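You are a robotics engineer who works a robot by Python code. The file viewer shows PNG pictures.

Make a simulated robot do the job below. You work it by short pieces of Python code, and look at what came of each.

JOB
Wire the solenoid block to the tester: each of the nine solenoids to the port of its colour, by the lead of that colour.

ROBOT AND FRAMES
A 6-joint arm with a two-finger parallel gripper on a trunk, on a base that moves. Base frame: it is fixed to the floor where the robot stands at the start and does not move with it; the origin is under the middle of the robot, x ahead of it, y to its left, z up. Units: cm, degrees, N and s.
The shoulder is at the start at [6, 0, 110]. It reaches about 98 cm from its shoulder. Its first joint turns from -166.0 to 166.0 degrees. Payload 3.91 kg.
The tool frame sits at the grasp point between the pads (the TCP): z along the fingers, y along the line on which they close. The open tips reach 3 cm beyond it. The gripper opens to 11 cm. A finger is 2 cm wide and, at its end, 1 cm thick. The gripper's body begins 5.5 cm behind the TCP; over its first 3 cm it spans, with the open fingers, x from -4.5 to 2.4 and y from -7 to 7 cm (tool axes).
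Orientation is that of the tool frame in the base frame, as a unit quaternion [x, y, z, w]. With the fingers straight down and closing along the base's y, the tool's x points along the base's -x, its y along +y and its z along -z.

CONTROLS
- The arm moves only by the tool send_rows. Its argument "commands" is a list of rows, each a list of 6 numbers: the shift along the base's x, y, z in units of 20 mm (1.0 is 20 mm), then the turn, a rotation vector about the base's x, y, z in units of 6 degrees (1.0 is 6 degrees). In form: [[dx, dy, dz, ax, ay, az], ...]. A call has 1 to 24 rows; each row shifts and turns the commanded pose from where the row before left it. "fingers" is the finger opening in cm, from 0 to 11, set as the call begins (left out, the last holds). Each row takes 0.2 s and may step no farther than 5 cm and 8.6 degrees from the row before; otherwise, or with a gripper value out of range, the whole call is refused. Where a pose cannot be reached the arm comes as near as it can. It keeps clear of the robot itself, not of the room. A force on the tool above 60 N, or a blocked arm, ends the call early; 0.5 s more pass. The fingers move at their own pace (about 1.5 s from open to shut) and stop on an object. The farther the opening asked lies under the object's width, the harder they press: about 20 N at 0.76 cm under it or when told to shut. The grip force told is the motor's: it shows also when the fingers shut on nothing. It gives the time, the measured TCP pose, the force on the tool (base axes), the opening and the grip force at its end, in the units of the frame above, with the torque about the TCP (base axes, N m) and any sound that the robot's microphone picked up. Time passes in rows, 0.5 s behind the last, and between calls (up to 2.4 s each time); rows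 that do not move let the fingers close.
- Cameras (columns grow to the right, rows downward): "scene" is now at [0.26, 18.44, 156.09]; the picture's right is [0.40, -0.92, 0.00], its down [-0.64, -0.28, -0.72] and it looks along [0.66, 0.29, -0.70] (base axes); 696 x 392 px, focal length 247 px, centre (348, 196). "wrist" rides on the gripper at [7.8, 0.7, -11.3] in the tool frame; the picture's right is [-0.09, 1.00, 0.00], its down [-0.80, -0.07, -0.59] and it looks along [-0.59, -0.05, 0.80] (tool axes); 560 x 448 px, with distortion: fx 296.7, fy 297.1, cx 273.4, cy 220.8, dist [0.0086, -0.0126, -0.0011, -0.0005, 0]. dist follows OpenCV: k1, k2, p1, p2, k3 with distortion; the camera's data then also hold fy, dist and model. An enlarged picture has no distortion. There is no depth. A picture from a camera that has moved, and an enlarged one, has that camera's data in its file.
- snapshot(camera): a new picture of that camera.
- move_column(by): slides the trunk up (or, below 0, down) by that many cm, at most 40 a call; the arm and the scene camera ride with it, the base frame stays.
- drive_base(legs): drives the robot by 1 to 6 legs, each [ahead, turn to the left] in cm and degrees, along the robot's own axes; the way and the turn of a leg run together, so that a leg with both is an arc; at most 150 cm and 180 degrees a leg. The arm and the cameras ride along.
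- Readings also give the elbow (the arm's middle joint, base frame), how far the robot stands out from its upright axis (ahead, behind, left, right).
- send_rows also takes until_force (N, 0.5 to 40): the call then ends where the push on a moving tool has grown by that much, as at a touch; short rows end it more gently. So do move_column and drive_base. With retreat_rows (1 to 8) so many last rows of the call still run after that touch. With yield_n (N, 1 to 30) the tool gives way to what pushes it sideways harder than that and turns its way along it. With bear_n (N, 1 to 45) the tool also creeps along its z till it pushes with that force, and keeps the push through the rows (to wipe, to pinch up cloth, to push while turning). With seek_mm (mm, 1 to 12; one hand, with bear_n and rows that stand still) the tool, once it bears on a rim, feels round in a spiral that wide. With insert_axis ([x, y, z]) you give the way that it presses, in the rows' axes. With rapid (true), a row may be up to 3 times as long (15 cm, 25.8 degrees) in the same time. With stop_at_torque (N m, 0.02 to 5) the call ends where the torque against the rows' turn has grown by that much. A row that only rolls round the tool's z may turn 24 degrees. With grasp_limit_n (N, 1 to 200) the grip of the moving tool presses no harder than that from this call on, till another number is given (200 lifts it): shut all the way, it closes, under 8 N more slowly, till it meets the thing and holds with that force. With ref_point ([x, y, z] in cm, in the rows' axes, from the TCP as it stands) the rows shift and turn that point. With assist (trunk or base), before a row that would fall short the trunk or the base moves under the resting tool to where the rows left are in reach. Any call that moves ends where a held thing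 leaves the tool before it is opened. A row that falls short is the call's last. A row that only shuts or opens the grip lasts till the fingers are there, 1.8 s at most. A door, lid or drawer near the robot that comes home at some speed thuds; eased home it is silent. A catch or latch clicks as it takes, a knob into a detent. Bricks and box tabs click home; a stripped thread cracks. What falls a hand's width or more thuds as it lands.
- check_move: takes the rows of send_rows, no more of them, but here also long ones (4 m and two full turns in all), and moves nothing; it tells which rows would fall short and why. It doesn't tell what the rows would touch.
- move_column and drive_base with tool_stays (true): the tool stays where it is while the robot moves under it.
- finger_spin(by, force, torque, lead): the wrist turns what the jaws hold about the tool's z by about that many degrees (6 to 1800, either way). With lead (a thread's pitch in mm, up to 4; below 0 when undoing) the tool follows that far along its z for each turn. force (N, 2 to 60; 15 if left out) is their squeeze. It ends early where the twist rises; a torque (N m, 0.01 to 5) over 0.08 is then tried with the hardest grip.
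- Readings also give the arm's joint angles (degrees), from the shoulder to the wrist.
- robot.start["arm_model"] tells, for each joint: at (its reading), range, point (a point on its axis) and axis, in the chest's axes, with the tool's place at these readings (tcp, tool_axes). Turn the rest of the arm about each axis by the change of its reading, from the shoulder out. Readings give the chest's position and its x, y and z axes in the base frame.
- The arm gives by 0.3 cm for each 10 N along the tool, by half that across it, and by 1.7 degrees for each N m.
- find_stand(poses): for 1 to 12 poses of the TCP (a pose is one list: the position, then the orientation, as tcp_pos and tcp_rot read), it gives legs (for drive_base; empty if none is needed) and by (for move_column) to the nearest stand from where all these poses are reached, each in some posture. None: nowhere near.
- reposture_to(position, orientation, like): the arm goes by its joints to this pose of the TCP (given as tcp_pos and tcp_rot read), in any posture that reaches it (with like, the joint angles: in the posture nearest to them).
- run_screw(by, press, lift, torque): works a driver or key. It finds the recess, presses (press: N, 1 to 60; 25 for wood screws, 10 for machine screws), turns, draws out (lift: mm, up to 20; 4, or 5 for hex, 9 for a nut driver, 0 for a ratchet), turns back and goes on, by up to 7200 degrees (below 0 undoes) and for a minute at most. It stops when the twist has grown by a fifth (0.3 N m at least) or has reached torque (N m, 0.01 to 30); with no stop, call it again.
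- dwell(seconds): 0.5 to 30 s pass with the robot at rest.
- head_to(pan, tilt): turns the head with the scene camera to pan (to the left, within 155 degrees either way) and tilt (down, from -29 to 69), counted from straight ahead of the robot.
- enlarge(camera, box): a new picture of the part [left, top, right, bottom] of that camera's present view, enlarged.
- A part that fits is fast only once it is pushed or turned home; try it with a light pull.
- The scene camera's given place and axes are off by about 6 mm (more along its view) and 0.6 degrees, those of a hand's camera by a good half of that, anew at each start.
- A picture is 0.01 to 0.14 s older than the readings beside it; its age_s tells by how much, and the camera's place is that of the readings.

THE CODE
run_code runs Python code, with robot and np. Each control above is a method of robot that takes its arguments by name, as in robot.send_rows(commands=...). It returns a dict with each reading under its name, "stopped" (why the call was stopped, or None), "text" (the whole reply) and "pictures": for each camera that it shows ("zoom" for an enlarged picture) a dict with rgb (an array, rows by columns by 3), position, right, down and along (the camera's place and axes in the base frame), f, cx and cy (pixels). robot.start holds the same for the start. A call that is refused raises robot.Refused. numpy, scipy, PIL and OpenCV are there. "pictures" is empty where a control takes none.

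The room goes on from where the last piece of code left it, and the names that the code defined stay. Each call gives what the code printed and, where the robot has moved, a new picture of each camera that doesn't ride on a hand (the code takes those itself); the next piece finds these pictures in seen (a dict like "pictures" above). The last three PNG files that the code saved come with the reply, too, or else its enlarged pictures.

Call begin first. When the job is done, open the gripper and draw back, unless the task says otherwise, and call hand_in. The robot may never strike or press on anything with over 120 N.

Request:
begin()

```text
The code runs in /workdir/runs/start0.
time: 0.0
tcp_pos: [42.79, -3.62, 118.68]
tcp_rot: [0.001, 1.0, 0.0, 0.0]
wrist_force: [0.2, -0.8, 0.3]
moment: [-0.01, -0.01, 0.01]
width: 11.01
grasp_force: 0.1
joint angles: [5.7, -3.4, 0.0, 116.3, 0.0, 67.0, -5.7]
elbow: [7.73, 0.17, 150.45]
trunk travel left (down, up): [-52.5, 8.5]
robot x, y, heading: [-0.05, -0.28, 0.2]
stands out: [47.3, 26.0, 27.2, 26.3]
chest position: [0.02, 0.05, 109.9]
chest axes: [[1.0, 0.0, -0.0001], [0.0, 1.0, 0.0], [0.0001, 0.0, 1.0]]
head pan, tilt: [23.5, 44.2]
at 0 s; pictures: scene
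```

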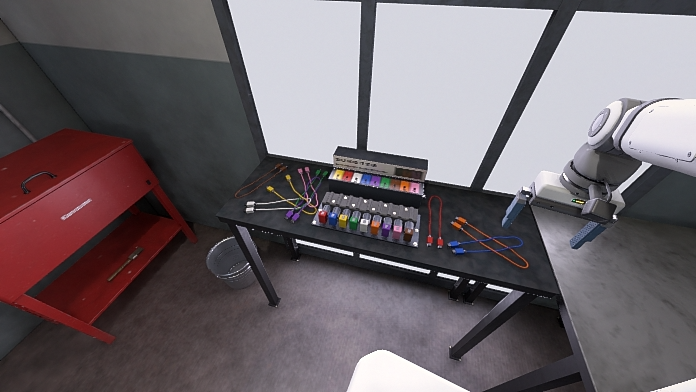

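```python
print(robot.start.keys())
print(robot.start['arm_model'])
from PIL import Image
import cv2
def save(p,name):
    Image.fromarray(p['rgb'] if isinstance(p,dict) else p).save(name)
r=robot.enlarge(camera='scene',box=[310,140,440,260])
print(r['text'])
p=r['pictures']['zoom'];print({k:v for k,v in p.items() if k!='rgb'},p['rgb'].shape)
save(p,'a.png')
r=robot.enlarge(camera='scene',box=[220,150,340,240]);save(r['pictures']['zoom'],'b.png')
r=robot.enlarge(camera='scene',box=[415,180,545,280]);save(r['pictures']['zoom'],'c.png')
```

```text
dict_keys(['stopped', 'text', 'time', 'tcp_pos', 'tcp_rot', 'wrist_force', 'moment', 'width', 'grasp_force', 'joint angles', 'elbow', 'trunk travel left (down, up)', 'robot x, y, heading', 'stands out', 'chest position', 'chest axes', 'head pan, tilt', 'pictures', 'arm_model'])
{'at': [5.69, -3.37, 0.0, 116.34, -0.01, 67.03, -5.67], 'range': [[-164.0, 164.0], [-84.0, 118.0], [0.0, 0.0], [2.0, 147.0], [-164.0, 164.0], [-115.0, 115.0], [-172.0, 172.0]], 'point': [[6.0, 0.0, -15.98], [5.99, 0.0, 0.02], [5.29, 0.07, 11.99], [7.41, -0.14, 40.17], [19.72, -1.37, 39.03], [42.77, -3.67, 29.21], [42.77, -3.67, 22.21]], 'axis': [[0.0001, 0.0, -1.0], [0.0991, 0.9951, 0.0], [0.0, 0.0, 0.0], [0.0991, 0.9951, 0.0], [0.9162, -0.0912, -0.3902], [0.099, 0.9951, -0.0001], [0.0, -0.0001, -1.0]], 'slides': [False, False, False, False, False, False, False], 'tcp': [42.77, -3.67, 8.71], 'tool_axes': [[-1.0, 0.0002, 0.0], [0.0002, 1.0, -0.0001], [0.0, -0.0001, -1.0]]}
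3.27 times; it has an f, cx and cy of its own
{'position': array([  0.26,  18.44, 156.09]), 'right': array([ 0.3993, -0.9168,  0.    ]), 'down': array([-0.6394, -0.2785, -0.7166]), 'along': array([ 0.657 ,  0.2861, -0.6975]), 'f': 807.4, 'cx': 259.8, 'cy': 182.9, 'age_s': 0.057} (392, 696, 3)
at 0 s; pictures: a.png, b.png, c.png
```

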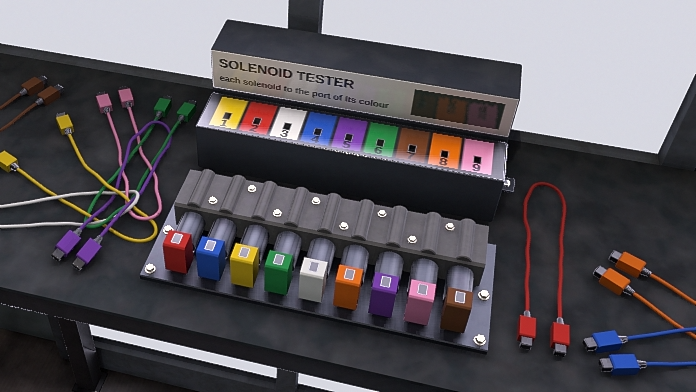

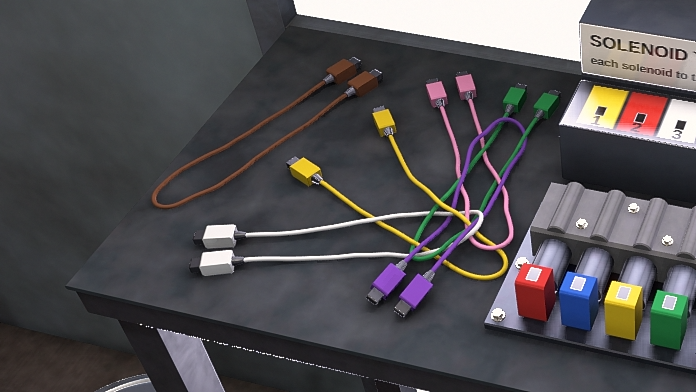

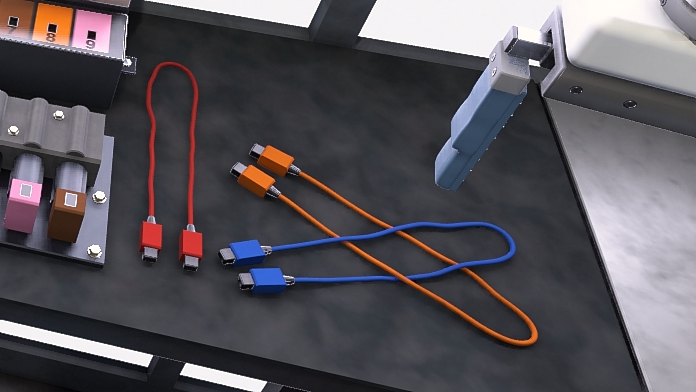

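```python
from scipy.spatial.transform import Rotation as Rot
np.set_printoptions(precision=2,suppress=True,linewidth=150)
def ray(p,u,v):
    if 'dist' in p and p['dist'] is not None:
        K=np.array([[p['f'],0,p['cx']],[0,p.get('fy',p['f']),p['cy']],[0,0,1]])
        x,y=cv2.undistortPoints(np.array([[[u,v]]],float),K,np.array(p['dist'],float))[0,0]
    else:
        x=(u-p['cx'])/p['f'];y=(v-p['cy'])/p.get('fy',p['f'])
    d=np.array(p['along'])+x*np.array(p['right'])+y*np.array(p['down'])
    return np.array(p['position']),d/np.linalg.norm(d)
def onz(p,u,v,z):
    o,d=ray(p,u,v);return o+d*(z-o[2])/d[2]
def proj(p,P):
    q=np.array(P,float)-np.array(p['position'])
    x,y,z=q@np.array(p['right']),q@np.array(p['down']),q@np.array(p['along'])
    x/=z;y/=z
    if 'dist' in p and p['dist'] is not None:
        k1,k2,p1,p2,k3=p['dist'];r2=x*x+y*y;c=1+k1*r2+k2*r2*r2+k3*r2**3
        x,y=x*c+2*p1*x*y+p2*(r2+2*x*x),y*c+p1*(r2+2*y*y)+2*p2*x*y
    return np.array([p['f']*x+p['cx'],p.get('fy',p['f'])*y+p['cy']])
def tri(obs):
    A=np.zeros((3,3));b=np.zeros(3)
    rs=[ray(*o) for o in obs]
    for o,d in rs:
        M=np.eye(3)-np.outer(d,d);A+=M;b+=M@o
    P=np.linalg.solve(A,b)
    return P,[float(np.linalg.norm(np.cross(P-o,d))) for o,d in rs]
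s0=robot.start['pictures']['scene']
for z in (75,85,90):
  print(z,[onz(s0,*uv,z) for uv in [(218,217),(560,296),(268,155),(530,205),(322,212),(409,226)]])
print(onz(s0,275,304,0),onz(s0,455,355,0))
r=robot.snapshot(camera='wrist');print(r['text']);w0=r['pictures']['wrist'];print({k:v for k,v in w0.items() if k!='rgb'});save(w0,'a.png')
```

```text
75 [array([42.25, 98.05, 75.  ]), array([ 61.1 , -31.89,  75.  ]), array([ 89.08, 106.59,  75.  ]), array([104.22, -26.28,  75.  ]), array([62.79, 58.17, 75.  ]), array([70.34, 21.13, 75.  ])]
85 [array([37.07, 88.24, 85.  ]), array([ 53.6 , -25.68,  85.  ]), array([78.13, 95.72, 85.  ]), array([ 91.4 , -20.76,  85.  ]), array([55.08, 53.27, 85.  ]), array([61.7, 20.8, 85. ])]
90 [array([34.48, 83.33, 90.  ]), array([ 49.84, -22.58,  90.  ]), array([72.65, 90.28, 90.  ]), array([ 84.99, -18.01,  90.  ]), array([51.22, 50.82, 90.  ]), array([57.37, 20.64, 90.  ])]
[40.38 85.65  0.  ] [ 56.66 -20.62   0.  ]
taken
{'position': array([ 34.87,  -2.96, 130.08]), 'right': array([ 0.09,  1.  , -0.  ]), 'down': array([ 0.8 , -0.07,  0.59]), 'along': array([ 0.59, -0.05, -0.8 ]), 'f': 296.7, 'cx': 273.4, 'cy': 220.8, 'fy': 297.1, 'dist': array([ 0.01, -0.01, -0.  , -0.  ,  0.  ]), 'model': 'radial', 'age_s': 0.044}
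at 0 s; pictures: a.png
```

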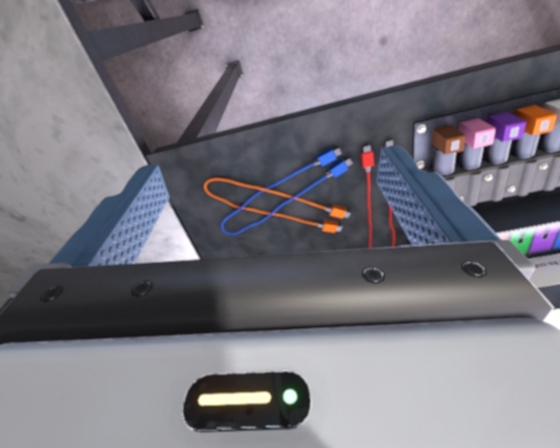

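```python
print(tri([(s0,440,242),(w0,367,159)]))
print(tri([(s0,409,227),(w0,453,146)]))
print(tri([(s0,459,251),(w0,327,158)]))
print(tri([(s0,415,244),(w0,421,129)]))
r=robot.head_to(pan=-30,tilt=55);save(r['pictures']['scene'],'a.png')
r=robot.head_to(pan=60,tilt=65);save(r['pictures']['scene'],'b.png')
r=robot.head_to(pan=23.5,tilt=50);print(r['text'])
```

```text
(array([55.43,  9.59, 88.81]), [0.39543443033966547, 0.3954344303396717])
(array([53.13, 19.94, 93.04]), [1.0408423530072062, 1.040842353007189])
(array([54.67,  3.55, 88.61]), [0.2406026055154882, 0.24060260551548546])
(array([51.64, 16.9 , 88.47]), [0.4023685442419873, 0.4023685442419711])
Traceback (most recent call last):
  File "code3", line 6, in <module>
    r=robot.head_to(pan=-30,tilt=55);save(r['pictures']['scene'],'a.png')
                                          ~~~~~~~~~~~~~^^^^^^^^^
KeyError: 'scene'
at 2 s; pictures: scene
```

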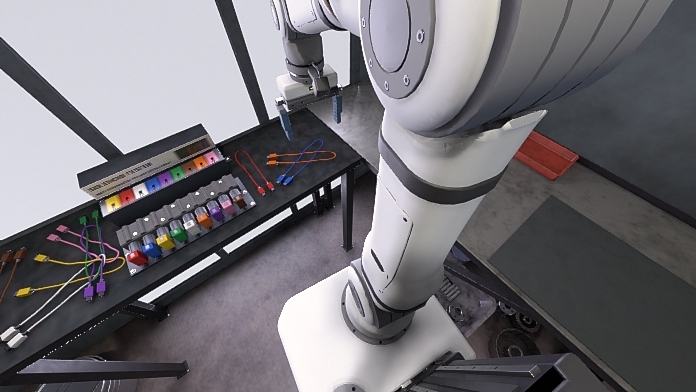

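```python
def snap(c='scene'):
    return robot.snapshot(camera=c)['pictures'][c]
robot.head_to(pan=90,tilt=55);s1=snap();save(s1,'a.png')
robot.head_to(pan=150,tilt=55);s2=snap();save(s2,'b.png')
robot.head_to(pan=-120,tilt=55);s3=snap();save(s3,'c.png')
r=robot.head_to(pan=23.5,tilt=55);print(r['text'])
```

```text
time: 12.5
tcp_pos: [42.78, -3.62, 118.68]
tcp_rot: [0.001, 1.0, 0.0, 0.0]
wrist_force: [-0.6, 0.4, -0.6]
moment: [0.01, -0.04, -0.02]
width: 11.01
grasp_force: 0.0
joint angles: [5.7, -3.4, 0.0, 116.3, 0.0, 67.0, -5.7]
elbow: [7.73, 0.17, 150.45]
trunk travel left (down, up): [-52.5, 8.5]
robot x, y, heading: [-0.05, -0.28, 0.2]
stands out: [47.3, 26.0, 27.0, 26.3]
chest position: [0.02, 0.05, 109.9]
chest axes: [[1.0, 0.0, 0.0], [0.0, 1.0, 0.0], [0.0, 0.0, 1.0]]
head pan, tilt: [23.5, 55.0]
at 13 s; pictures: scene, a.png, b.png, c.png
```

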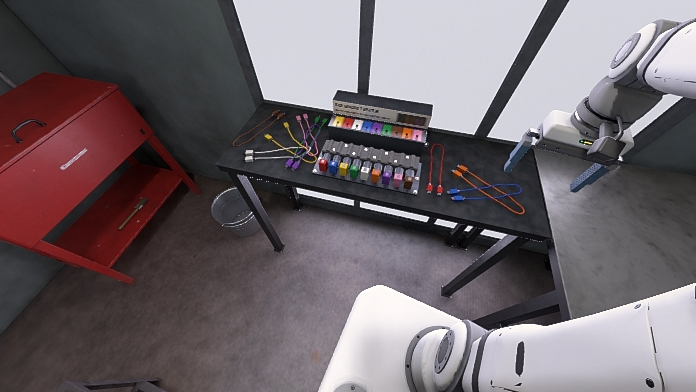

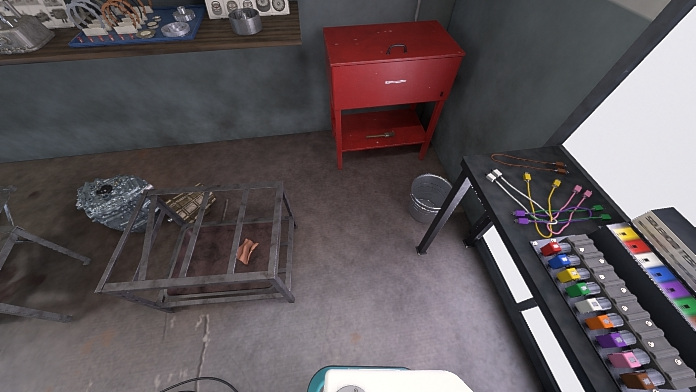

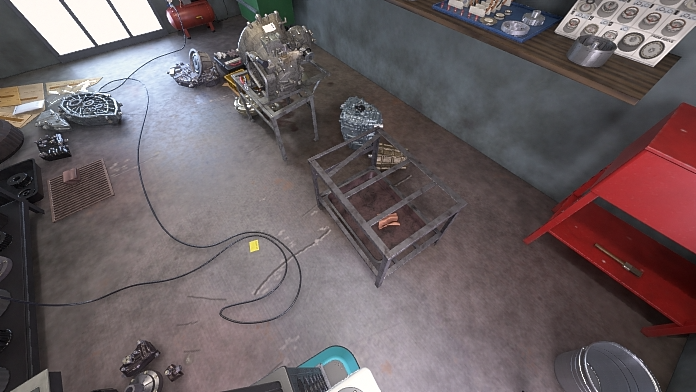

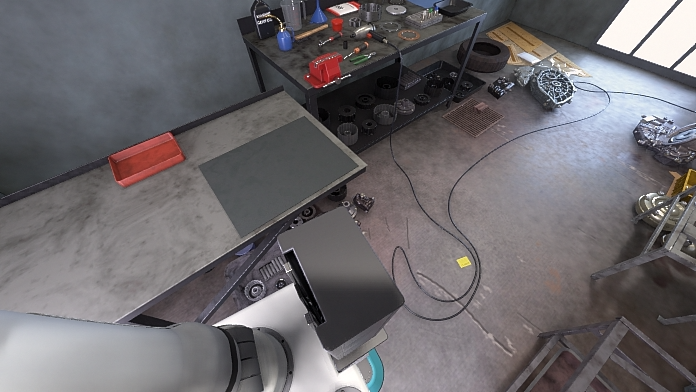

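```python
print('bench',[onz(s3,*uv,88) for uv in [(367,167),(120,322),(240,240)]])
print('frame feet',[onz(s1,*uv,0) for uv in [(293,302),(165,311)]],[onz(s2,*uv,0) for uv in [(378,286),(318,210)]])
print(tri([(s1,277,278),(s2,385,256)]))
print('table leg',onz(s1,420,253,0),onz(seen['scene'],280,250,0),onz(seen['scene'],445,295,0))
sc=seen['scene']
print('table',[onz(sc,*uv,88) for uv in [(219,165),(550,236),(265,100),(533,150)]])
print('bench',[onz(sc,*uv,88) for uv in [(551,243),(568,320)]])
for z in (20,30,40):
  print('base',z,[onz(sc,*uv,z) for uv in [(372,286),(320,388),(470,322)]])
print('col',[onz(s3,*uv,130) for uv in [(345,206),(404,302),(330,349),(279,237)]])
print('blk',[onz(sc,*uv,88.5) for uv in [(313,172),(418,194)]])
q=[0,1,0,0]
print(robot.find_stand(poses=[[66,82,90]+q,[52,-10,90]+q,[45,75,90]+q,[70,25,100]+q])['text'])
```

```text
bench [array([-47.17, -39.62,  88.  ]), array([ 31.64, -27.43,  88.  ]), array([  0.34, -34.25,  88.  ])]
frame feet [array([-39.87,  55.1 ,  -0.  ]), array([-112.98,   50.37,    0.  ])] [array([-41.07,  55.43,   0.  ]), array([-108.31,   47.79,    0.  ])]
(array([-60.93,  78.68, -28.76]), [1.4208322671752176, 1.4208322671752376])
table leg [39.84 85.21  0.  ] [40.55 84.96  0.  ] [ 55.43 -20.66   0.  ]
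table [array([36.  , 84.59, 88.  ]), array([ 52.52, -23.9 ,  88.  ]), array([75.58, 91.93, 88.  ]), array([ 89.28, -19.13,  88.  ])]
bench [array([ 50.18, -24.09,  88.  ]), array([ 29.54, -27.2 ,  88.  ])]
base 20 [array([37.35, 20.67, 20.  ]), array([-11.67,  26.38,  20.  ]), array([ 40.35, -29.3 ,  20.  ])]
base 30 [array([34.52, 20.47, 30.  ]), array([-10.86,  25.76,  30.  ]), array([ 37.3 , -25.79,  30.  ])]
base 40 [array([31.69, 20.27, 40.  ]), array([-10.05,  25.13,  40.  ]), array([ 34.24, -22.27,  40.  ])]
col [array([-19.06,  -5.42, 130.  ]), array([-18.55,   6.6 , 130.  ]), array([-10.83,   6.45, 130.  ]), array([-10.86,  -5.53, 130.  ])]
blk [array([46.2 , 51.71, 88.5 ]), array([51.55, 15.66, 88.5 ])]
legs: [[0.0, 68.2], [40.39, 0.0], [0.0, -68.2]]
by: 0.0
at 13 s; pictures: scene
```

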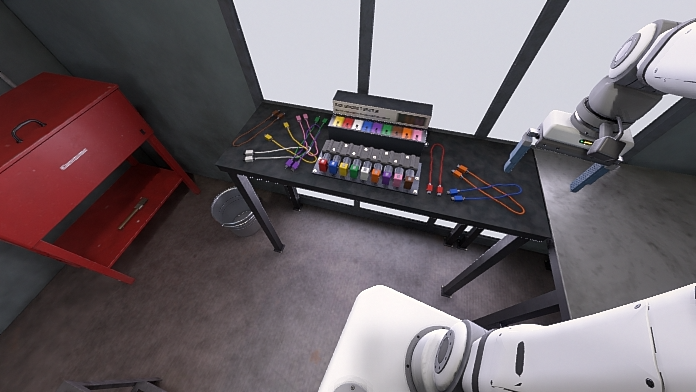

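```python
r=robot.drive_base(legs=[[0,75],[33,0],[0,-66.6]]);print(r['text'])
r=robot.head_to(pan=-10,tilt=55)
```

```text
time: 21.9
tcp_pos: [51.52, 36.15, 118.72]
tcp_rot: [-0.074, 0.997, 0.0, -0.001]
wrist_force: [0.6, 0.8, -0.7]
moment: [0.02, 0.02, 0.03]
width: 11.01
grasp_force: 0.0
joint angles: [5.6, -3.4, 0.0, 116.3, 0.0, 67.1, -5.6]
elbow: [16.22, 34.43, 150.06]
trunk travel left (down, up): [-52.5, 8.5]
robot x, y, heading: [9.1, 33.67, 8.5]
stands out: [47.3, 26.0, 27.0, 26.3]
chest position: [8.69, 33.65, 109.95]
chest axes: [[0.9893, 0.1462, 0.0001], [-0.1462, 0.9893, -0.0001], [-0.0001, 0.0, 1.0]]
head pan, tilt: [23.5, 55.0]
at 23 s; pictures: scene
```

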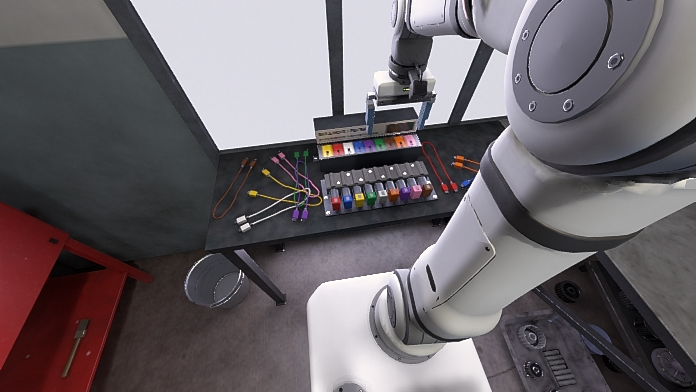

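```python
def zoom(c,box):
    return robot.enlarge(camera=c,box=[float(b) for b in box])['pictures']['zoom']
w1=snap('wrist');save(w1,'a.png')
z1=zoom('scene',[315,135,435,215]);save(z1,'b.png')
z2=zoom('scene',[210,145,326,240]);save(z2,'c.png')
```

```text
at 23 s; pictures: a.png, b.png, c.png
```

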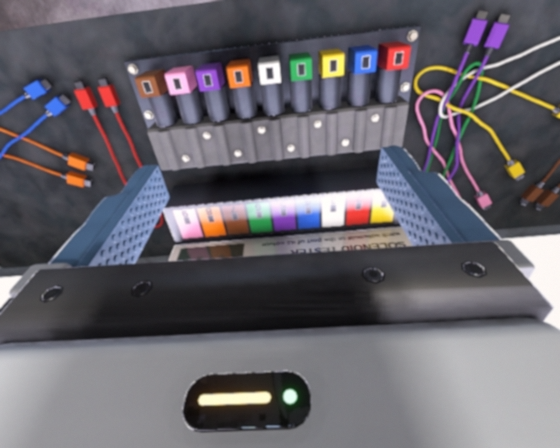

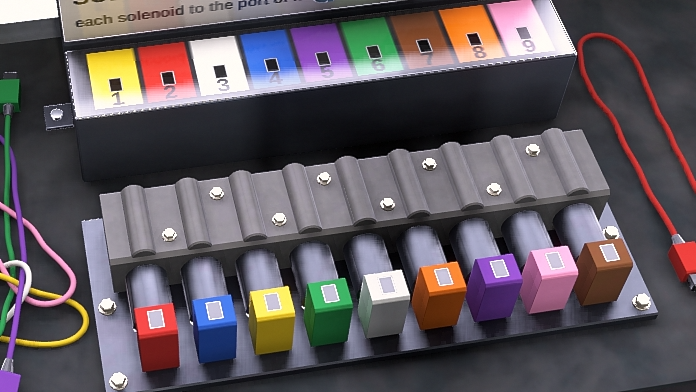

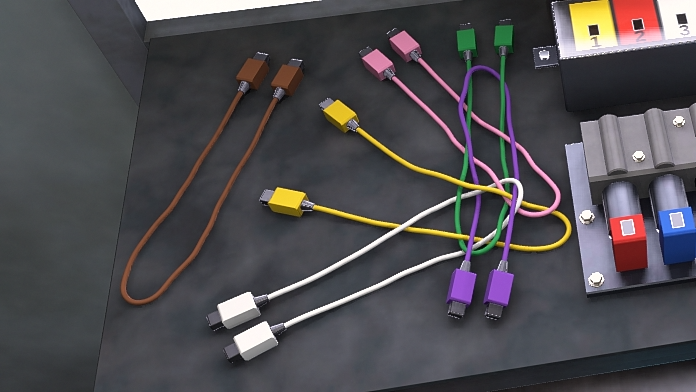

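```python
PSI=8.5
RT=Rot.from_euler('z',PSI,degrees=True)
def toT(P): return RT.inv().apply(P)
def toB(P): return RT.apply(P)
sc=seen['scene']
for n,a,b in [('red sol',(156,319),(398,56)),('brown sol',(609,257),(149,85)),('white sol',(387,285),(269,70)),('port1',(115,84),(383,214)),('port9',(523,33),(189,222)),('bolt',(119,381),(412,34)),('bolt2',(642,301),(133,69)),('bolt3',(169,234),(375,118))]:
    P,e=tri([(z1,*a),(w1,*b)]);print(n,toT(P),e)
zw=zoom('wrist',[120,15,280,143]);save(zw,'a.png')
zw2=zoom('wrist',[270,10,430,138]);save(zw2,'b.png')
zw3=zoom('wrist',[0,60,130,200]);save(zw3,'c.png')
print({k:v for k,v in zw.items() if k!='rgb'})
```

```text
red sol [54.43 41.96 93.74] [0.024584320319855912, 0.02458432031983725]
brown sol [54.96 13.19 92.53] [0.5198524984141127, 0.5198524984141202]
white sol [54.39 27.79 94.  ] [0.1870875890711993, 0.18708758907119563]
port1 [73.77 42.15 95.15] [0.4647516852082429, 0.4647516852082269]
port9 [72.15 14.21 96.32] [0.6623454539439112, 0.6623454539439262]
bolt [52.94 44.67 89.68] [0.026428896124180618, 0.02642889612418007]
bolt2 [53.64 10.29 88.71] [0.4898163069565794, 0.4898163069565676]
bolt3 [60.89 40.21 93.62] [0.033896851087842995, 0.033896851087827556]
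{'position': array([ 43.72,  35.82, 130.07]), 'right': array([-0.06,  1.  ,  0.  ]), 'down': array([0.8 , 0.05, 0.59]), 'along': array([ 0.59,  0.03, -0.81]), 'f': 1035.8, 'cx': 535.5, 'cy': 715.4, 'age_s': 0.038}
at 23 s; pictures: a.png, b.png, c.png
```

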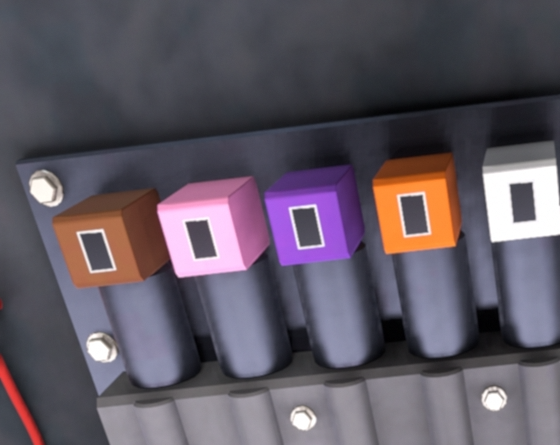

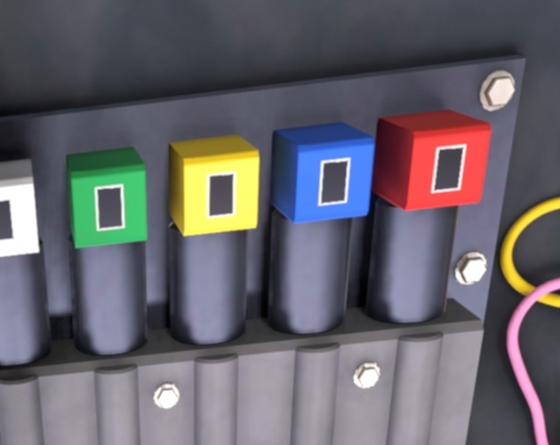

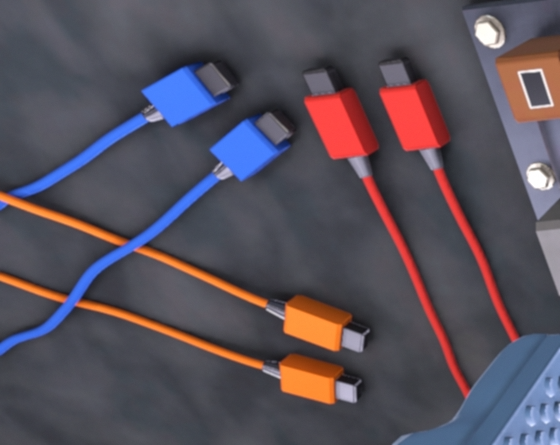

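```python
S={}
def upd(r):
    if 'tcp_pos' in r:
        S['r']=r;S['P']=toT(r['tcp_pos']);S['R']=RT.inv()*Rot.from_quat(r['tcp_rot'])
    return r
def brief(r=None):
    r=r or S['r']
    print('t',r['time'],'P',S['P'],'z',S['R'].as_matrix()[:,2],'F',toT(r['wrist_force']),'w',r['width'],'g',r['grasp_force'],'J',r['joint angles'],'stop',r['stopped'])
def rowsfor(P0,R0,P1,R1,step=4.0,rstep=8.0,nmin=1):
    dP=toB(np.array(P1,float)-P0);dr=toB((R1*R0.inv()).as_rotvec(degrees=True))
    n=int(max(nmin,np.ceil(np.linalg.norm(dP)/step),np.ceil(np.linalg.norm(dr)/rstep)))
    return [list(map(float,np.r_[dP/n/2,dr/n/6]))]*n
def move(P=None,R=None,step=4.0,rstep=8.0,v=True,hold=0,**kw):
    P=S['P'] if P is None else np.array(P,float);R=S['R'] if R is None else R
    rows=rowsfor(S['P'],S['R'],P,R,step,rstep)+[[0.]*6]*hold
    while rows:
        r=upd(robot.send_rows(commands=rows[:24],**kw));rows=rows[24:]
        if r['stopped']: print('STOPPED',r['text']);break
    if v: brief()
    return r
def Rxz(x,z):
    z=np.array(z,float);z/=np.linalg.norm(z);x=np.array(x,float);x-=z*(x@z);x/=np.linalg.norm(x)
    return Rot.from_matrix(np.c_[x,np.cross(z,x),z])
RD=Rxz([-1,0,0],[0,0,-1])
def Rz(a): return Rot.from_euler('z',a,degrees=True)
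def Ry(a): return Rot.from_euler('y',a,degrees=True)
def Rx(a): return Rot.from_euler('x',a,degrees=True)
r=upd(robot.dwell(seconds=0.5));brief()
r=move([54,28,118],Ry(20)*RD);print(r['text'])
w=snap('wrist');save(w,'a.png')
z=zoom('scene',[305,105,435,215]);save(z,'b.png')
```

```text
t 23.8 P [ 56.32  28.12 118.72] z [-0.  0. -1.] F [-0.32 -0.76 -0.1 ] w 11.01 g 0.2 J [5.7, -3.4, 0.0, 116.3, 0.0, 67.1, -5.6] stop None
t 24.9 P [ 53.91  28.08 117.94] z [-0.34  0.   -0.94] F [-0.18  0.13  0.2 ] w 11.01 g 0.1 J [5.2, 3.9, 0.0, 111.4, -1.7, 84.5, -4.7] stop None
time: 24.9
tcp_pos: [49.17, 35.74, 117.94]
tcp_rot: [-0.072, 0.982, -0.011, -0.172]
wrist_force: [-0.2, 0.1, 0.2]
moment: [-0.02, 0.02, 0.0]
width: 11.01
grasp_force: 0.1
joint angles: [5.2, 3.9, 0.0, 111.4, -1.7, 84.5, -4.7]
elbow: [21.1, 34.75, 149.93]
joints allow a turn about the tool's z of: [170.0, -160.0]
trunk travel left (down, up): [-52.5, 8.5]
robot x, y, heading: [9.1, 33.67, 8.5]
stands out: [52.6, 26.0, 26.3, 26.3]
chest position: [8.7, 33.66, 109.96]
chest axes: [[0.9893, 0.146, 0.0], [-0.146, 0.9893, -0.0001], [0.0, 0.0001, 1.0]]
head pan, tilt: [-9.9, 55.0]
at 25 s; pictures: scene, a.png, b.png
```

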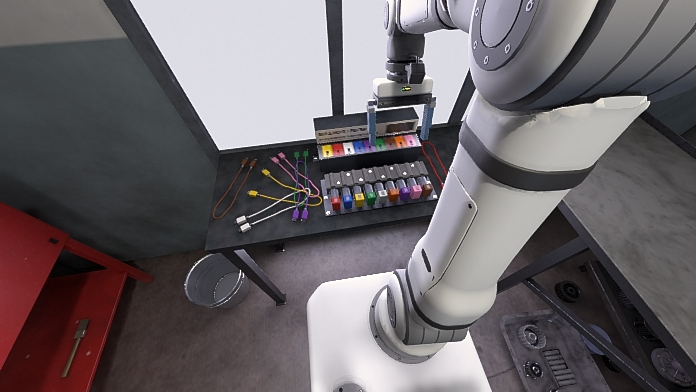

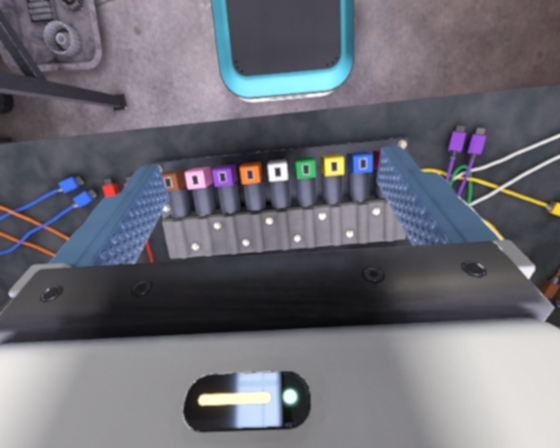

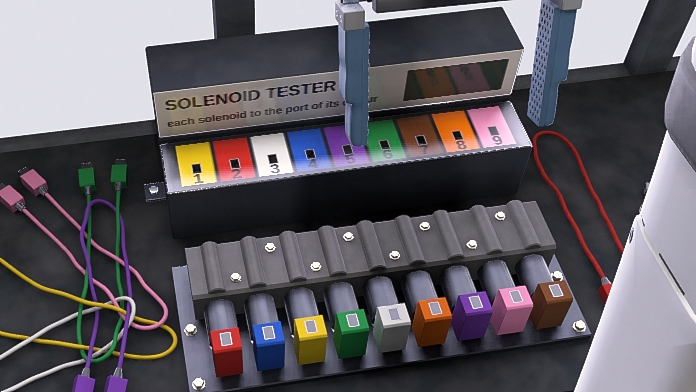

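```python
def T(p):
    q=dict(p)
    for k in ('position','right','down','along'): q[k]=toT(np.array(p[k],float))
    q['P']=S['P'].copy();q['R']=S['R']
    return q
_snap=snap;_zoom=zoom
def snapT(c='wrist'): return T(_snap(c))
def zoomT(c,box): return T(_zoom(c,box))
V={}
move([74,28,116],Ry(10)*RD)
V['a']=w=snapT();save(w,'a.png')
move([62,28,116],Ry(-15)*RD)
V['b']=w=snapT();save(w,'b.png')
move([70,44,116],Rz(-90)*RD)
V['c']=w=snapT();save(w,'c.png')
```

```text
t 26.5 P [ 74.05  27.88 116.11] z [-0.17 -0.01 -0.98] F [-0.58  0.19  0.2 ] w 11.01 g 0.1 J [3.6, 27.5, 0.0, 79.8, -1.0, 82.7, -3.3] stop None
t 27.8 P [ 62.17  28.01 116.03] z [ 0.26  0.   -0.97] F [ 0.67 -0.91 -0.5 ] w 11.01 g 0.1 J [6.0, -1.0, 0.0, 119.5, 2.6, 46.6, -7.9] stop None
t 30.7 P [ 69.71  44.09 115.99] z [-0. -0. -1.] F [ 0.83 -0.53  0.  ] w 11.01 g 0.0 J [-13.8, 18.2, 0.0, 93.8, -0.2, 68.2, 103.7] stop None
at 31 s; pictures: scene, a.png, b.png, c.png
```

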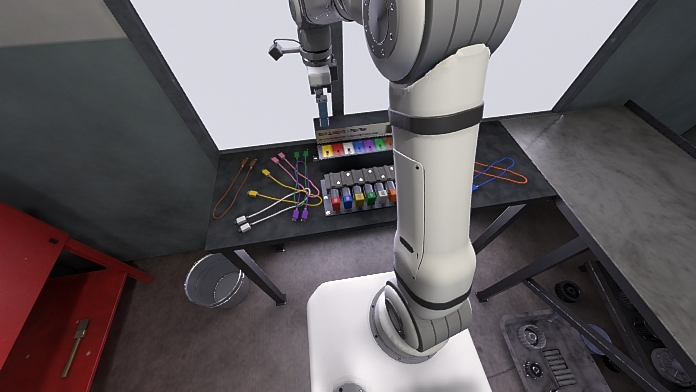

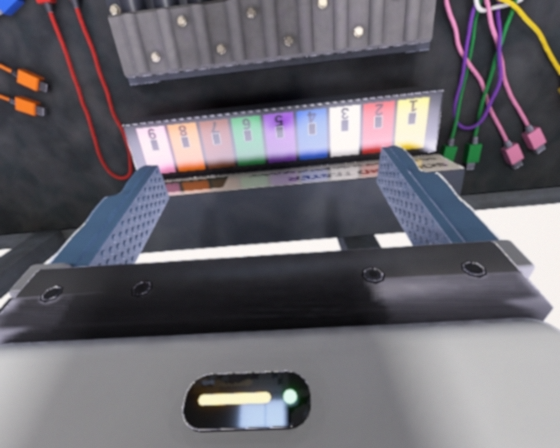

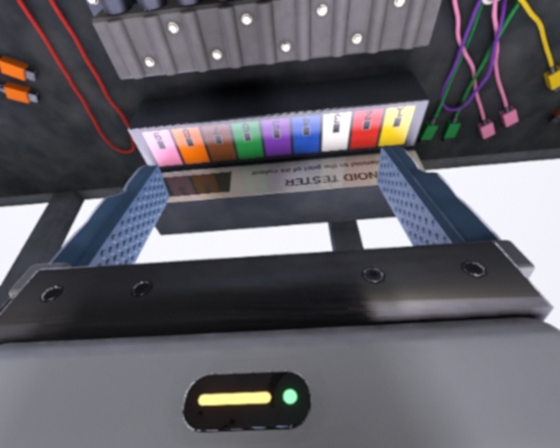

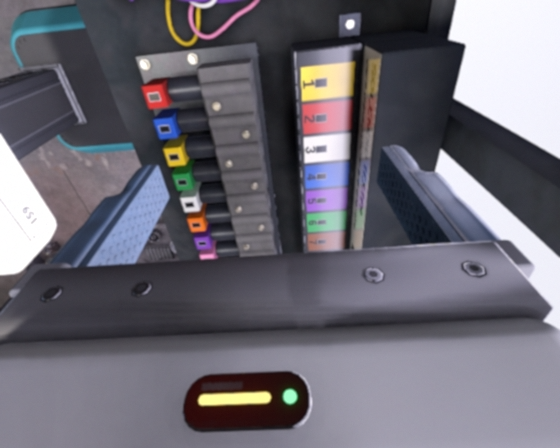

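```python
V['c1']=z=zoomT('wrist',[280,30,400,126]);save(z,'a.png')
V['c2']=z=zoomT('wrist',[125,70,225,150]);save(z,'b.png')
for n,obs in [('top front L',[('a',453,162),('c',381,55)]),('top back L',[('c',463,43),('b',414,213)]),('port1',[('a',412,105),('b',398,118),('c',319,82)]),('port3',[('a',345,114),('b',336,126),('c',321,149)]),('deck front L',[('a',443,91),('b',428,100),('c',293,48)])]:
    print(n,tri([(V[k],u,v) for k,u,v in obs]))
move([64,22,114],Rz(90)*RD)
V['d']=w=snapT();save(w,'c.png')
```

```text
top front L (array([79.31, 47.01, 96.33]), [0.5227720587677182, 0.5227720587677244])
top back L (array([86.56, 47.44, 97.38]), [0.04598160109556384, 0.04598160109556774])
port1 (array([74.07, 43.9 , 91.4 ]), [0.9839690257263041, 0.30411077493814076, 0.7527677825435615])
port3 (array([74.34, 36.06, 91.59]), [0.9679943533430116, 0.3218050387282639, 0.7483102045055124])
deck front L (array([72.16, 47.33, 90.97]), [0.23807763189258893, 0.39324428776922793, 0.2506554111134974])
t 35.7 P [ 64.26  21.61 113.87] z [-0.  0. -1.] F [ 0.38 -0.16  0.3 ] w 11.01 g 0.0 J [12.7, 11.2, 0.0, 107.1, 0.1, 61.9, -102.7] stop None
at 36 s; pictures: scene, a.png, b.png, c.png
```

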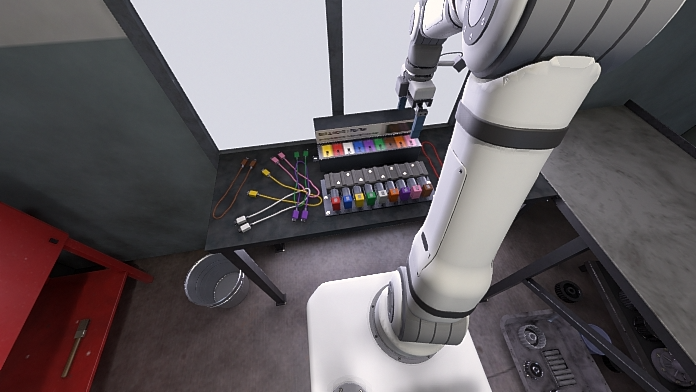

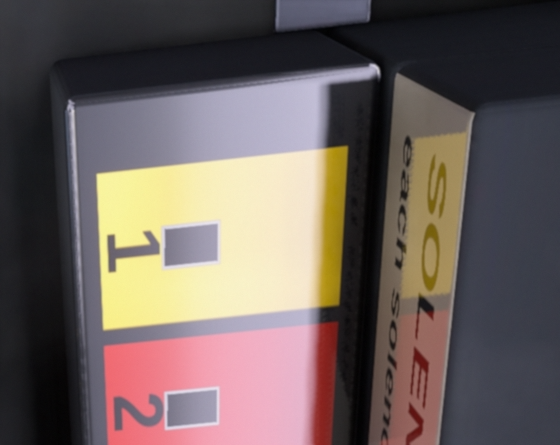

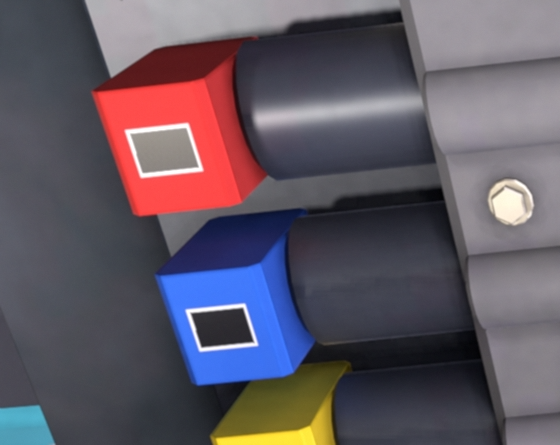

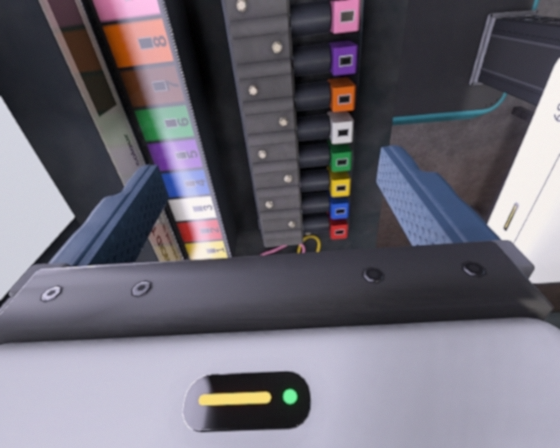

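```python
def projN(p,P):
    q=np.asarray(P,float)-p['position']
    x,y,z=q@p['right'],q@p['down'],q@p['along']
    x=x/z;y=y/z
    if p.get('dist') is not None:
        k1,k2,p1,p2,k3=p['dist'];r2=x*x+y*y;c=1+k1*r2+k2*r2*r2+k3*r2**3
        x,y=x*c+2*p1*x*y+p2*(r2+2*x*x),y*c+p1*(r2+2*y*y)+2*p2*x*y
    return np.stack([p['f']*x+p['cx'],p.get('fy',p['f'])*y+p['cy']],-1)
def ortho(p,c,hu,hv=None,res=0.02):
    # top view: image up=+u, image left=+v
    hv=hv or hu
    a=np.arange(hu,-hu-1e-9,-res);b=np.arange(hv,-hv-1e-9,-res)
    U,W=np.meshgrid(a,b,indexing='ij')
    P=np.stack([c[0]+U,c[1]+W,np.full_like(U,c[2])],-1)
    uv=projN(p,P).astype(np.float32)
    return cv2.remap(p['rgb'],uv[...,0],uv[...,1],cv2.INTER_LINEAR)
def zoomat(w,P,half=47,cam='wrist'):
    u,v=projN(w,P)
    H,W=w['rgb'].shape[:2];hy=half*H/W
    if not(5<u<W-5 and 5<v<H-5): return None
    u=np.clip(u,half,W-half);v=np.clip(v,hy,H-hy)
    return zoomT(cam,[u-half,v-hy,u+half,v+hy])
SOL=['red','blue','yellow','green','white','orange','purple','pink','brown']
POR=['yellow','red','white','blue','purple','green','brown','orange','pink']
G={}
for i in range(9):
    G['s%d'%i]=np.array([54.5,42.2-3.6*i,93.5]);G['p%d'%i]=np.array([73.8,42.8-3.6*i,94])
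CAL=[]
def grab(keys):
    robot.dwell(seconds=0.5)
    upd(robot.dwell(seconds=0.5))
    w=snapT();d={'w':w}
    for k in keys:
        u,v=projN(w,G[k])
        if 15<u<545 and 12<v<235:
            z=zoomat(w,G[k],56)
            if z is not None:d[k]=z
    CAL.append(d);return d
keys=['s0','s3','s5','s7','p0','p3','p5','p7']
for P,R in [([64,22,114],Rz(90)*RD),([58,14,108],Rz(90)*RD),([72,14,112],Rz(90)*RD),([72,28,112],RD),([60,28,108],RD),([58,38,106],RD),([58,42,108],Rz(-90)*RD),([72,42,112],Rz(-90)*RD)]:
    move(P,R);d=grab(keys);print(list(d))
def sheet(ims,n=8,sz=150):
    ims=[cv2.resize(i,(sz,int(sz*i.shape[0]/i.shape[1])),interpolation=cv2.INTER_AREA) for i in ims]
    h=max(i.shape[0] for i in ims);m=-(-len(ims)//n)
    o=np.zeros((m*h,min(n,len(ims))*sz,3),np.uint8)
    for j,i in enumerate(ims): o[j//n*h:j//n*h+i.shape[0],j%n*sz:j%n*sz+sz]=i
    return o
ims=[]
for j,d in enumerate(CAL):
    for k in keys:
        im=ortho(d[k],G[k],2.5) if k in d else np.zeros((251,251,3),np.uint8)
        ims.append(im)
save(sheet(ims),'a.png')
```

```text
t 36.3 P [ 63.92  22.1  113.91] z [ 0.01 -0.   -1.  ] F [-0.19 -0.58 -0.5 ] w 11.01 g 0.2 J [12.2, 10.3, 0.0, 107.9, 0.1, 61.4, -102.6] stop None
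['w', 's3', 's5', 's7', 'p3', 'p5', 'p7']
t 38.4 P [ 58.05  14.03 108.06] z [-0. -0. -1.] F [ 1.01 -0.66  0.4 ] w 11.01 g 0.0 J [24.7, 10.5, 0.0, 118.1, -0.2, 51.5, -114.4] stop None
['w', 's5', 's7', 'p5', 'p7']
t 40.6 P [ 72.02  14.   111.88] z [-0. -0. -1.] F [ 0.36  0.35 -0.4 ] w 11.01 g 0.0 J [18.5, 25.1, 0.0, 89.9, -0.4, 65.3, -108.1] stop None
['w', 's3', 's5', 's7', 'p5', 'p7']
t 44.4 P [ 71.91  27.97 112.02] z [-0. -0. -1.] F [-0.18  0.13  0.3 ] w 11.01 g 0.0 J [4.0, 20.9, 0.0, 96.0, -0.2, 63.0, -4.2] stop None
['w', 'p0', 'p3', 'p5', 'p7']
t 46.6 P [ 60.08  28.15 108.05] z [ 0.01  0.   -1.  ] F [0.25 0.97 0.3 ] w 11.01 g 0.0 J [5.4, 8.1, 0.0, 121.0, 0.5, 50.5, -6.2] stop None
['w', 's0', 's3', 's5', 's7', 'p0']
t 48.6 P [ 58.37  37.82 106.09] z [-0.   -0.01 -1.  ] F [-0.32 -0.76 -0.5 ] w 11.01 g 0.0 J [-9.0, 8.4, 0.0, 124.5, -0.3, 47.1, 9.4] stop None
['w', 's0', 's3', 's5']
t 52.3 P [ 57.95  42.18 107.8 ] z [-0. -0. -1.] F [0.36 0.35 0.3 ] w 11.01 g 0.0 J [-15.2, 7.3, 0.0, 122.5, -0.1, 50.2, 105.4] stop None
['w', 's0', 's3', 'p0', 'p3']
t 54.5 P [ 71.9   41.83 112.1 ] z [ 0.    0.01 -1.  ] F [-0.26 -0.37 -0.2 ] w 11.01 g 0.0 J [-10.7, 21.9, 0.0, 94.6, 0.4, 63.2, 100.0] stop None
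['w', 's0', 's3', 'p0', 'p3']
at 55 s; pictures: scene, a.png
```

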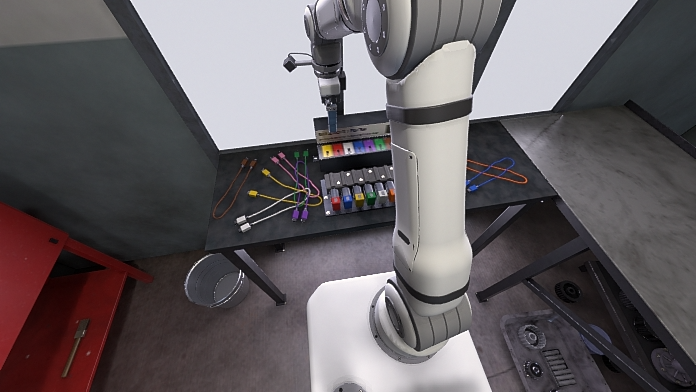

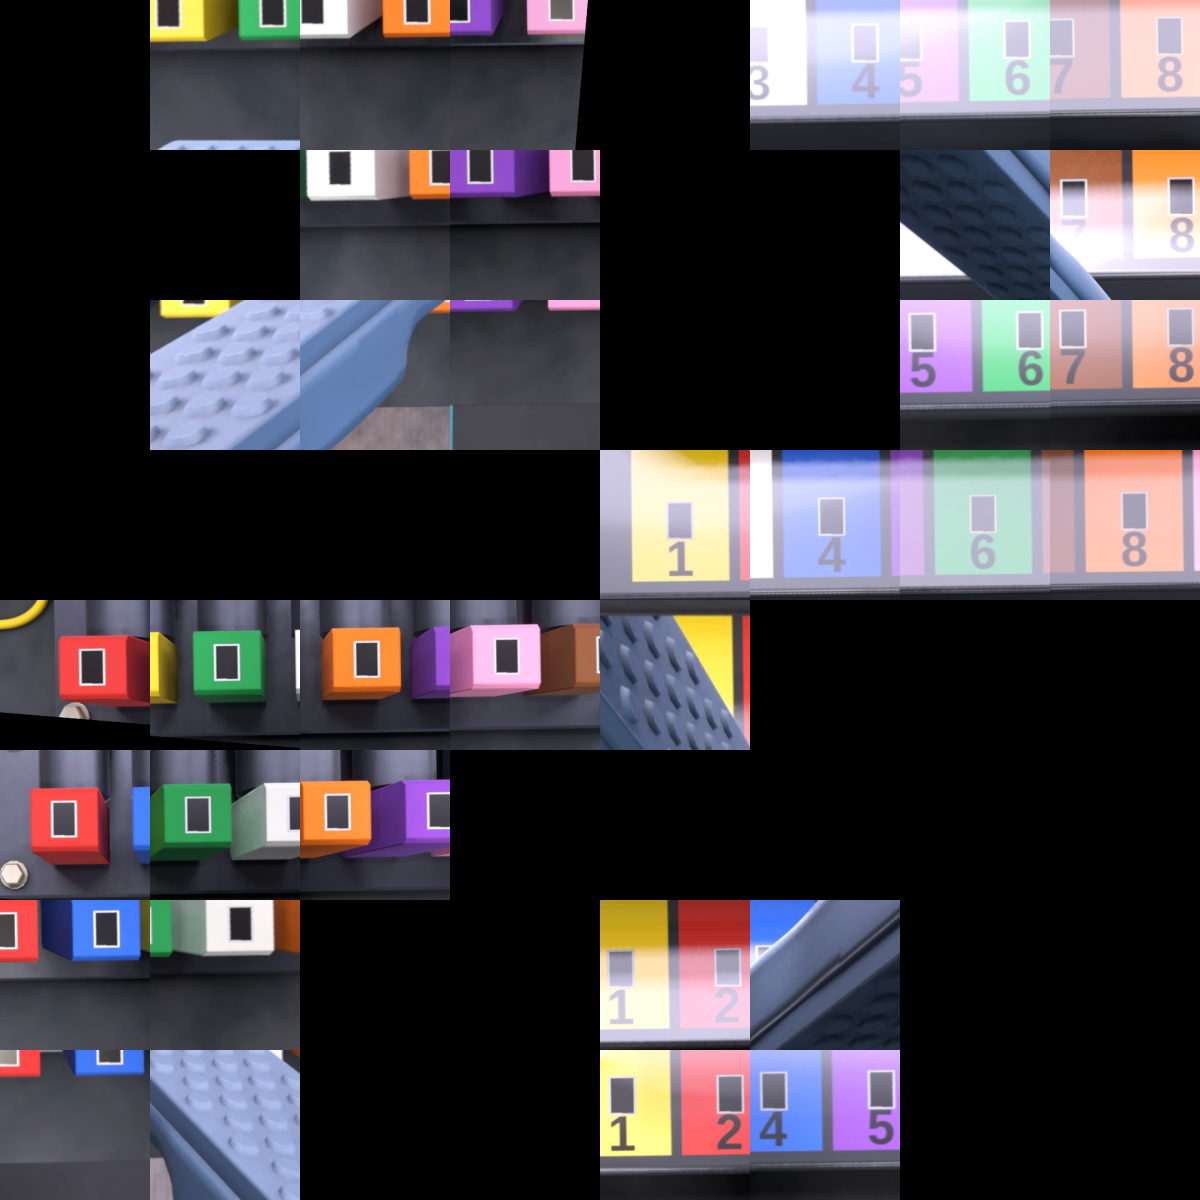

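```python
picks={(0,'s3'):(122,6),(0,'s5'):(117,5),(0,'s7'):(112,2),(0,'p3'):(115,43),(0,'p5'):(117,39),(0,'p7'):(119,36),
(1,'s5'):(141,16),(1,'s7'):(133,13),(1,'p7'):(131,46),(2,'p5'):(130,29),(2,'p7'):(131,26),
(3,'p0'):(80,71),(3,'p3'):(82,66),(3,'p5'):(83,63),(3,'p7'):(84,61),(4,'s0'):(92,67),(4,'s3'):(77,62),(4,'s5'):(67,59),(4,'s7'):(57,56),
(5,'s0'):(64,69),(5,'s3'):(48,65),(5,'s5'):(38,61),(6,'s0'):(5,30),(6,'p0'):(21,68),(7,'p0'):(23,45),(7,'p3'):(24,40)}
def findframe(p,c,hu=0.6,hv=0.4,srch=0.25):
    res=0.01;H=1.2
    im=ortho(p,c,H,res=res);g=cv2.GaussianBlur(im.min(2).astype(np.float32),(0,0),1.5)
    n=g.shape[0]//2
    def ridge(prof,c0):
        r=prof-np.maximum(np.roll(prof,7),np.roll(prof,-7));s=int(srch/res)
        i=c0-s+np.argmax(r[c0-s:c0+s+1]);a,b,cc=r[i-1:i+2]
        return i+0.5*(a-cc)/(a-2*b+cc-1e-9),r[i]
    pv=g[n-35:n+35].mean(0);pu=g[:,n-22:n+22].mean(1)
    l,a=ridge(pv,n-int(hv/res));rr,b=ridge(pv,n+int(hv/res));t,cc=ridge(pu,n-int(hu/res));bb,d=ridge(pu,n+int(hu/res))
    P=np.array([c[0]+(n-(t+bb)/2)*res,c[1]+(n-(l+rr)/2)*res,c[2]])
    im=im.copy();cv2.rectangle(im,(int(round(l)),int(round(t))),(int(round(rr)),int(round(bb))),(255,0,0),1)
    return P,((bb-t)*res,(rr-l)*res),min(a,b,cc,d),im
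OBS=[];ims=[]
for (j,k),(x,y) in picks.items():
    c=G[k]+[(75-y)/30,(75-x)/30,0];p=CAL[j][k]
    P,sz,q,im=findframe(p,c,srch=.17);ims.append(im);print(j,k,P,np.array(sz),round(float(q),1))
    OBS.append((p,k,projN(p,P)))
save(sheet(ims,7,170),'a.png')
from scipy.optimize import least_squares
def corr(p,x):
    # x: shift (tool axes, cm), rotation (tool axes, deg)
    q=dict(p);R=p['R'];dR=R*Rot.from_rotvec(x[3:6],degrees=True)*R.inv()
    q['position']=p['position']+R.apply(x[:3])
    for k in ('right','down','along'):q[k]=dR.apply(p[k])
    return q
def bundle(OBS,G0):
    ks=sorted(set(o[1] for o in OBS))
    def f(x,pr=True):
        e=[]
        for p,k,uv in OBS:
            P=x[6+3*ks.index(k):][:3];q=corr(p,x)
            e+=list((projN(q,P)-uv)/p['f']*np.linalg.norm(P-q['position']))
        return np.r_[e,x[:3]*0.04/0.4,x[3:6]*0.04/0.4] if pr else np.array(e)
    s=least_squares(f,np.r_[np.zeros(6),np.concatenate([G0[k] for k in ks])],loss='soft_l1',f_scale=0.06)
    return s.x[:6],{k:s.x[6+3*i:][:3] for i,k in enumerate(ks)},f(s.x,False).reshape(-1,2)
X,G1,e=bundle(OBS,G);print(X);print(G1);print(e.T)
```

```text
0 s3 [56.73 29.8  93.5 ] [1.2  0.82] 117.3
0 s5 [56.83 22.8  93.5 ] [1.2  0.82] 134.0
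0 s7 [56.93 15.78 93.5 ] [1.21 0.82] 38.5
0 p3 [74.88 30.66 94.  ] [1.25 0.85] 17.1
0 p5 [74.99 23.39 94.  ] [1.26 0.86] 21.0
0 p7 [75.1  16.11 94.  ] [1.26 0.85] 14.5
1 s5 [56.45 21.94 93.5 ] [1.18 0.8 ] 122.0
1 s7 [56.54 15.06 93.5 ] [1.19 0.81] 40.8
1 p7 [74.75 15.72 94.  ] [1.25 0.85] 41.9
2 p5 [75.29 22.96 94.  ] [1.24 0.84] 43.6
2 p7 [75.41 15.74 94.  ] [1.25 0.86] 22.1
3 p0 [73.94 42.64 94.  ] [1.26 0.87] 14.0
3 p3 [74.08 31.78 94.  ] [1.24 0.85] 33.3
3 p5 [74.17 24.53 94.  ] [1.24 0.85] 31.1
3 p7 [74.26 17.28 94.  ] [1.25 0.86] 27.4
4 s0 [54.76 41.62 93.5 ] [1.17 0.8 ] 146.4
4 s3 [54.92 31.34 93.5 ] [1.17 0.8 ] 152.6
4 s5 [55.02 24.47 93.5 ] [1.17 0.8 ] 154.2
4 s7 [55.13 17.6  93.5 ] [1.18 0.81] 36.7
5 s0 [54.7  42.57 93.5 ] [1.16 0.79] 145.1
5 s3 [54.84 32.3  93.5 ] [1.16 0.79] 133.9
5 s5 [54.93 25.45 93.5 ] [1.16 0.79] 143.0
6 s0 [55.98 44.57 93.5 ] [1.17 0.8 ] 144.3
6 p0 [73.99 44.61 94.  ] [1.24 0.85] 18.7
7 p0 [74.78 44.56 94.  ] [1.25 0.86] 53.3
7 p3 [74.94 33.71 94.  ] [1.24 0.85] 55.3
[-0.65  0.28  0.15  0.14 -0.17  0.05]
{'p0': array([75.14, 43.55, 92.32]), 'p3': array([75.27, 32.16, 92.42]), 'p5': array([75.34, 24.53, 92.47]), 'p7': array([75.44, 16.92, 92.53]), 's0': array([55.88, 43.24, 90.56]), 's3': array([56.  , 31.82, 90.74]), 's5': array([56.12, 24.23, 90.76]), 's7': array([56.21, 16.65, 90.68])}
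[[ 0.01 -0.   -0.   -0.03 -0.01 -0.04  0.06  0.06  0.05 -0.04 -0.04 -0.    0.03 -0.01 -0.04 -0.    0.01 -0.02  0.    0.   -0.    0.01 -0.04  0.02
   0.03  0.01]
 [-0.    0.01  0.01 -0.01 -0.    0.02 -0.   -0.02 -0.01  0.02  0.02 -0.07 -0.04 -0.05 -0.02  0.11  0.06  0.08  0.04 -0.05 -0.05 -0.02  0.   -0.
   0.01  0.02]]
at 55 s; pictures: a.png
```

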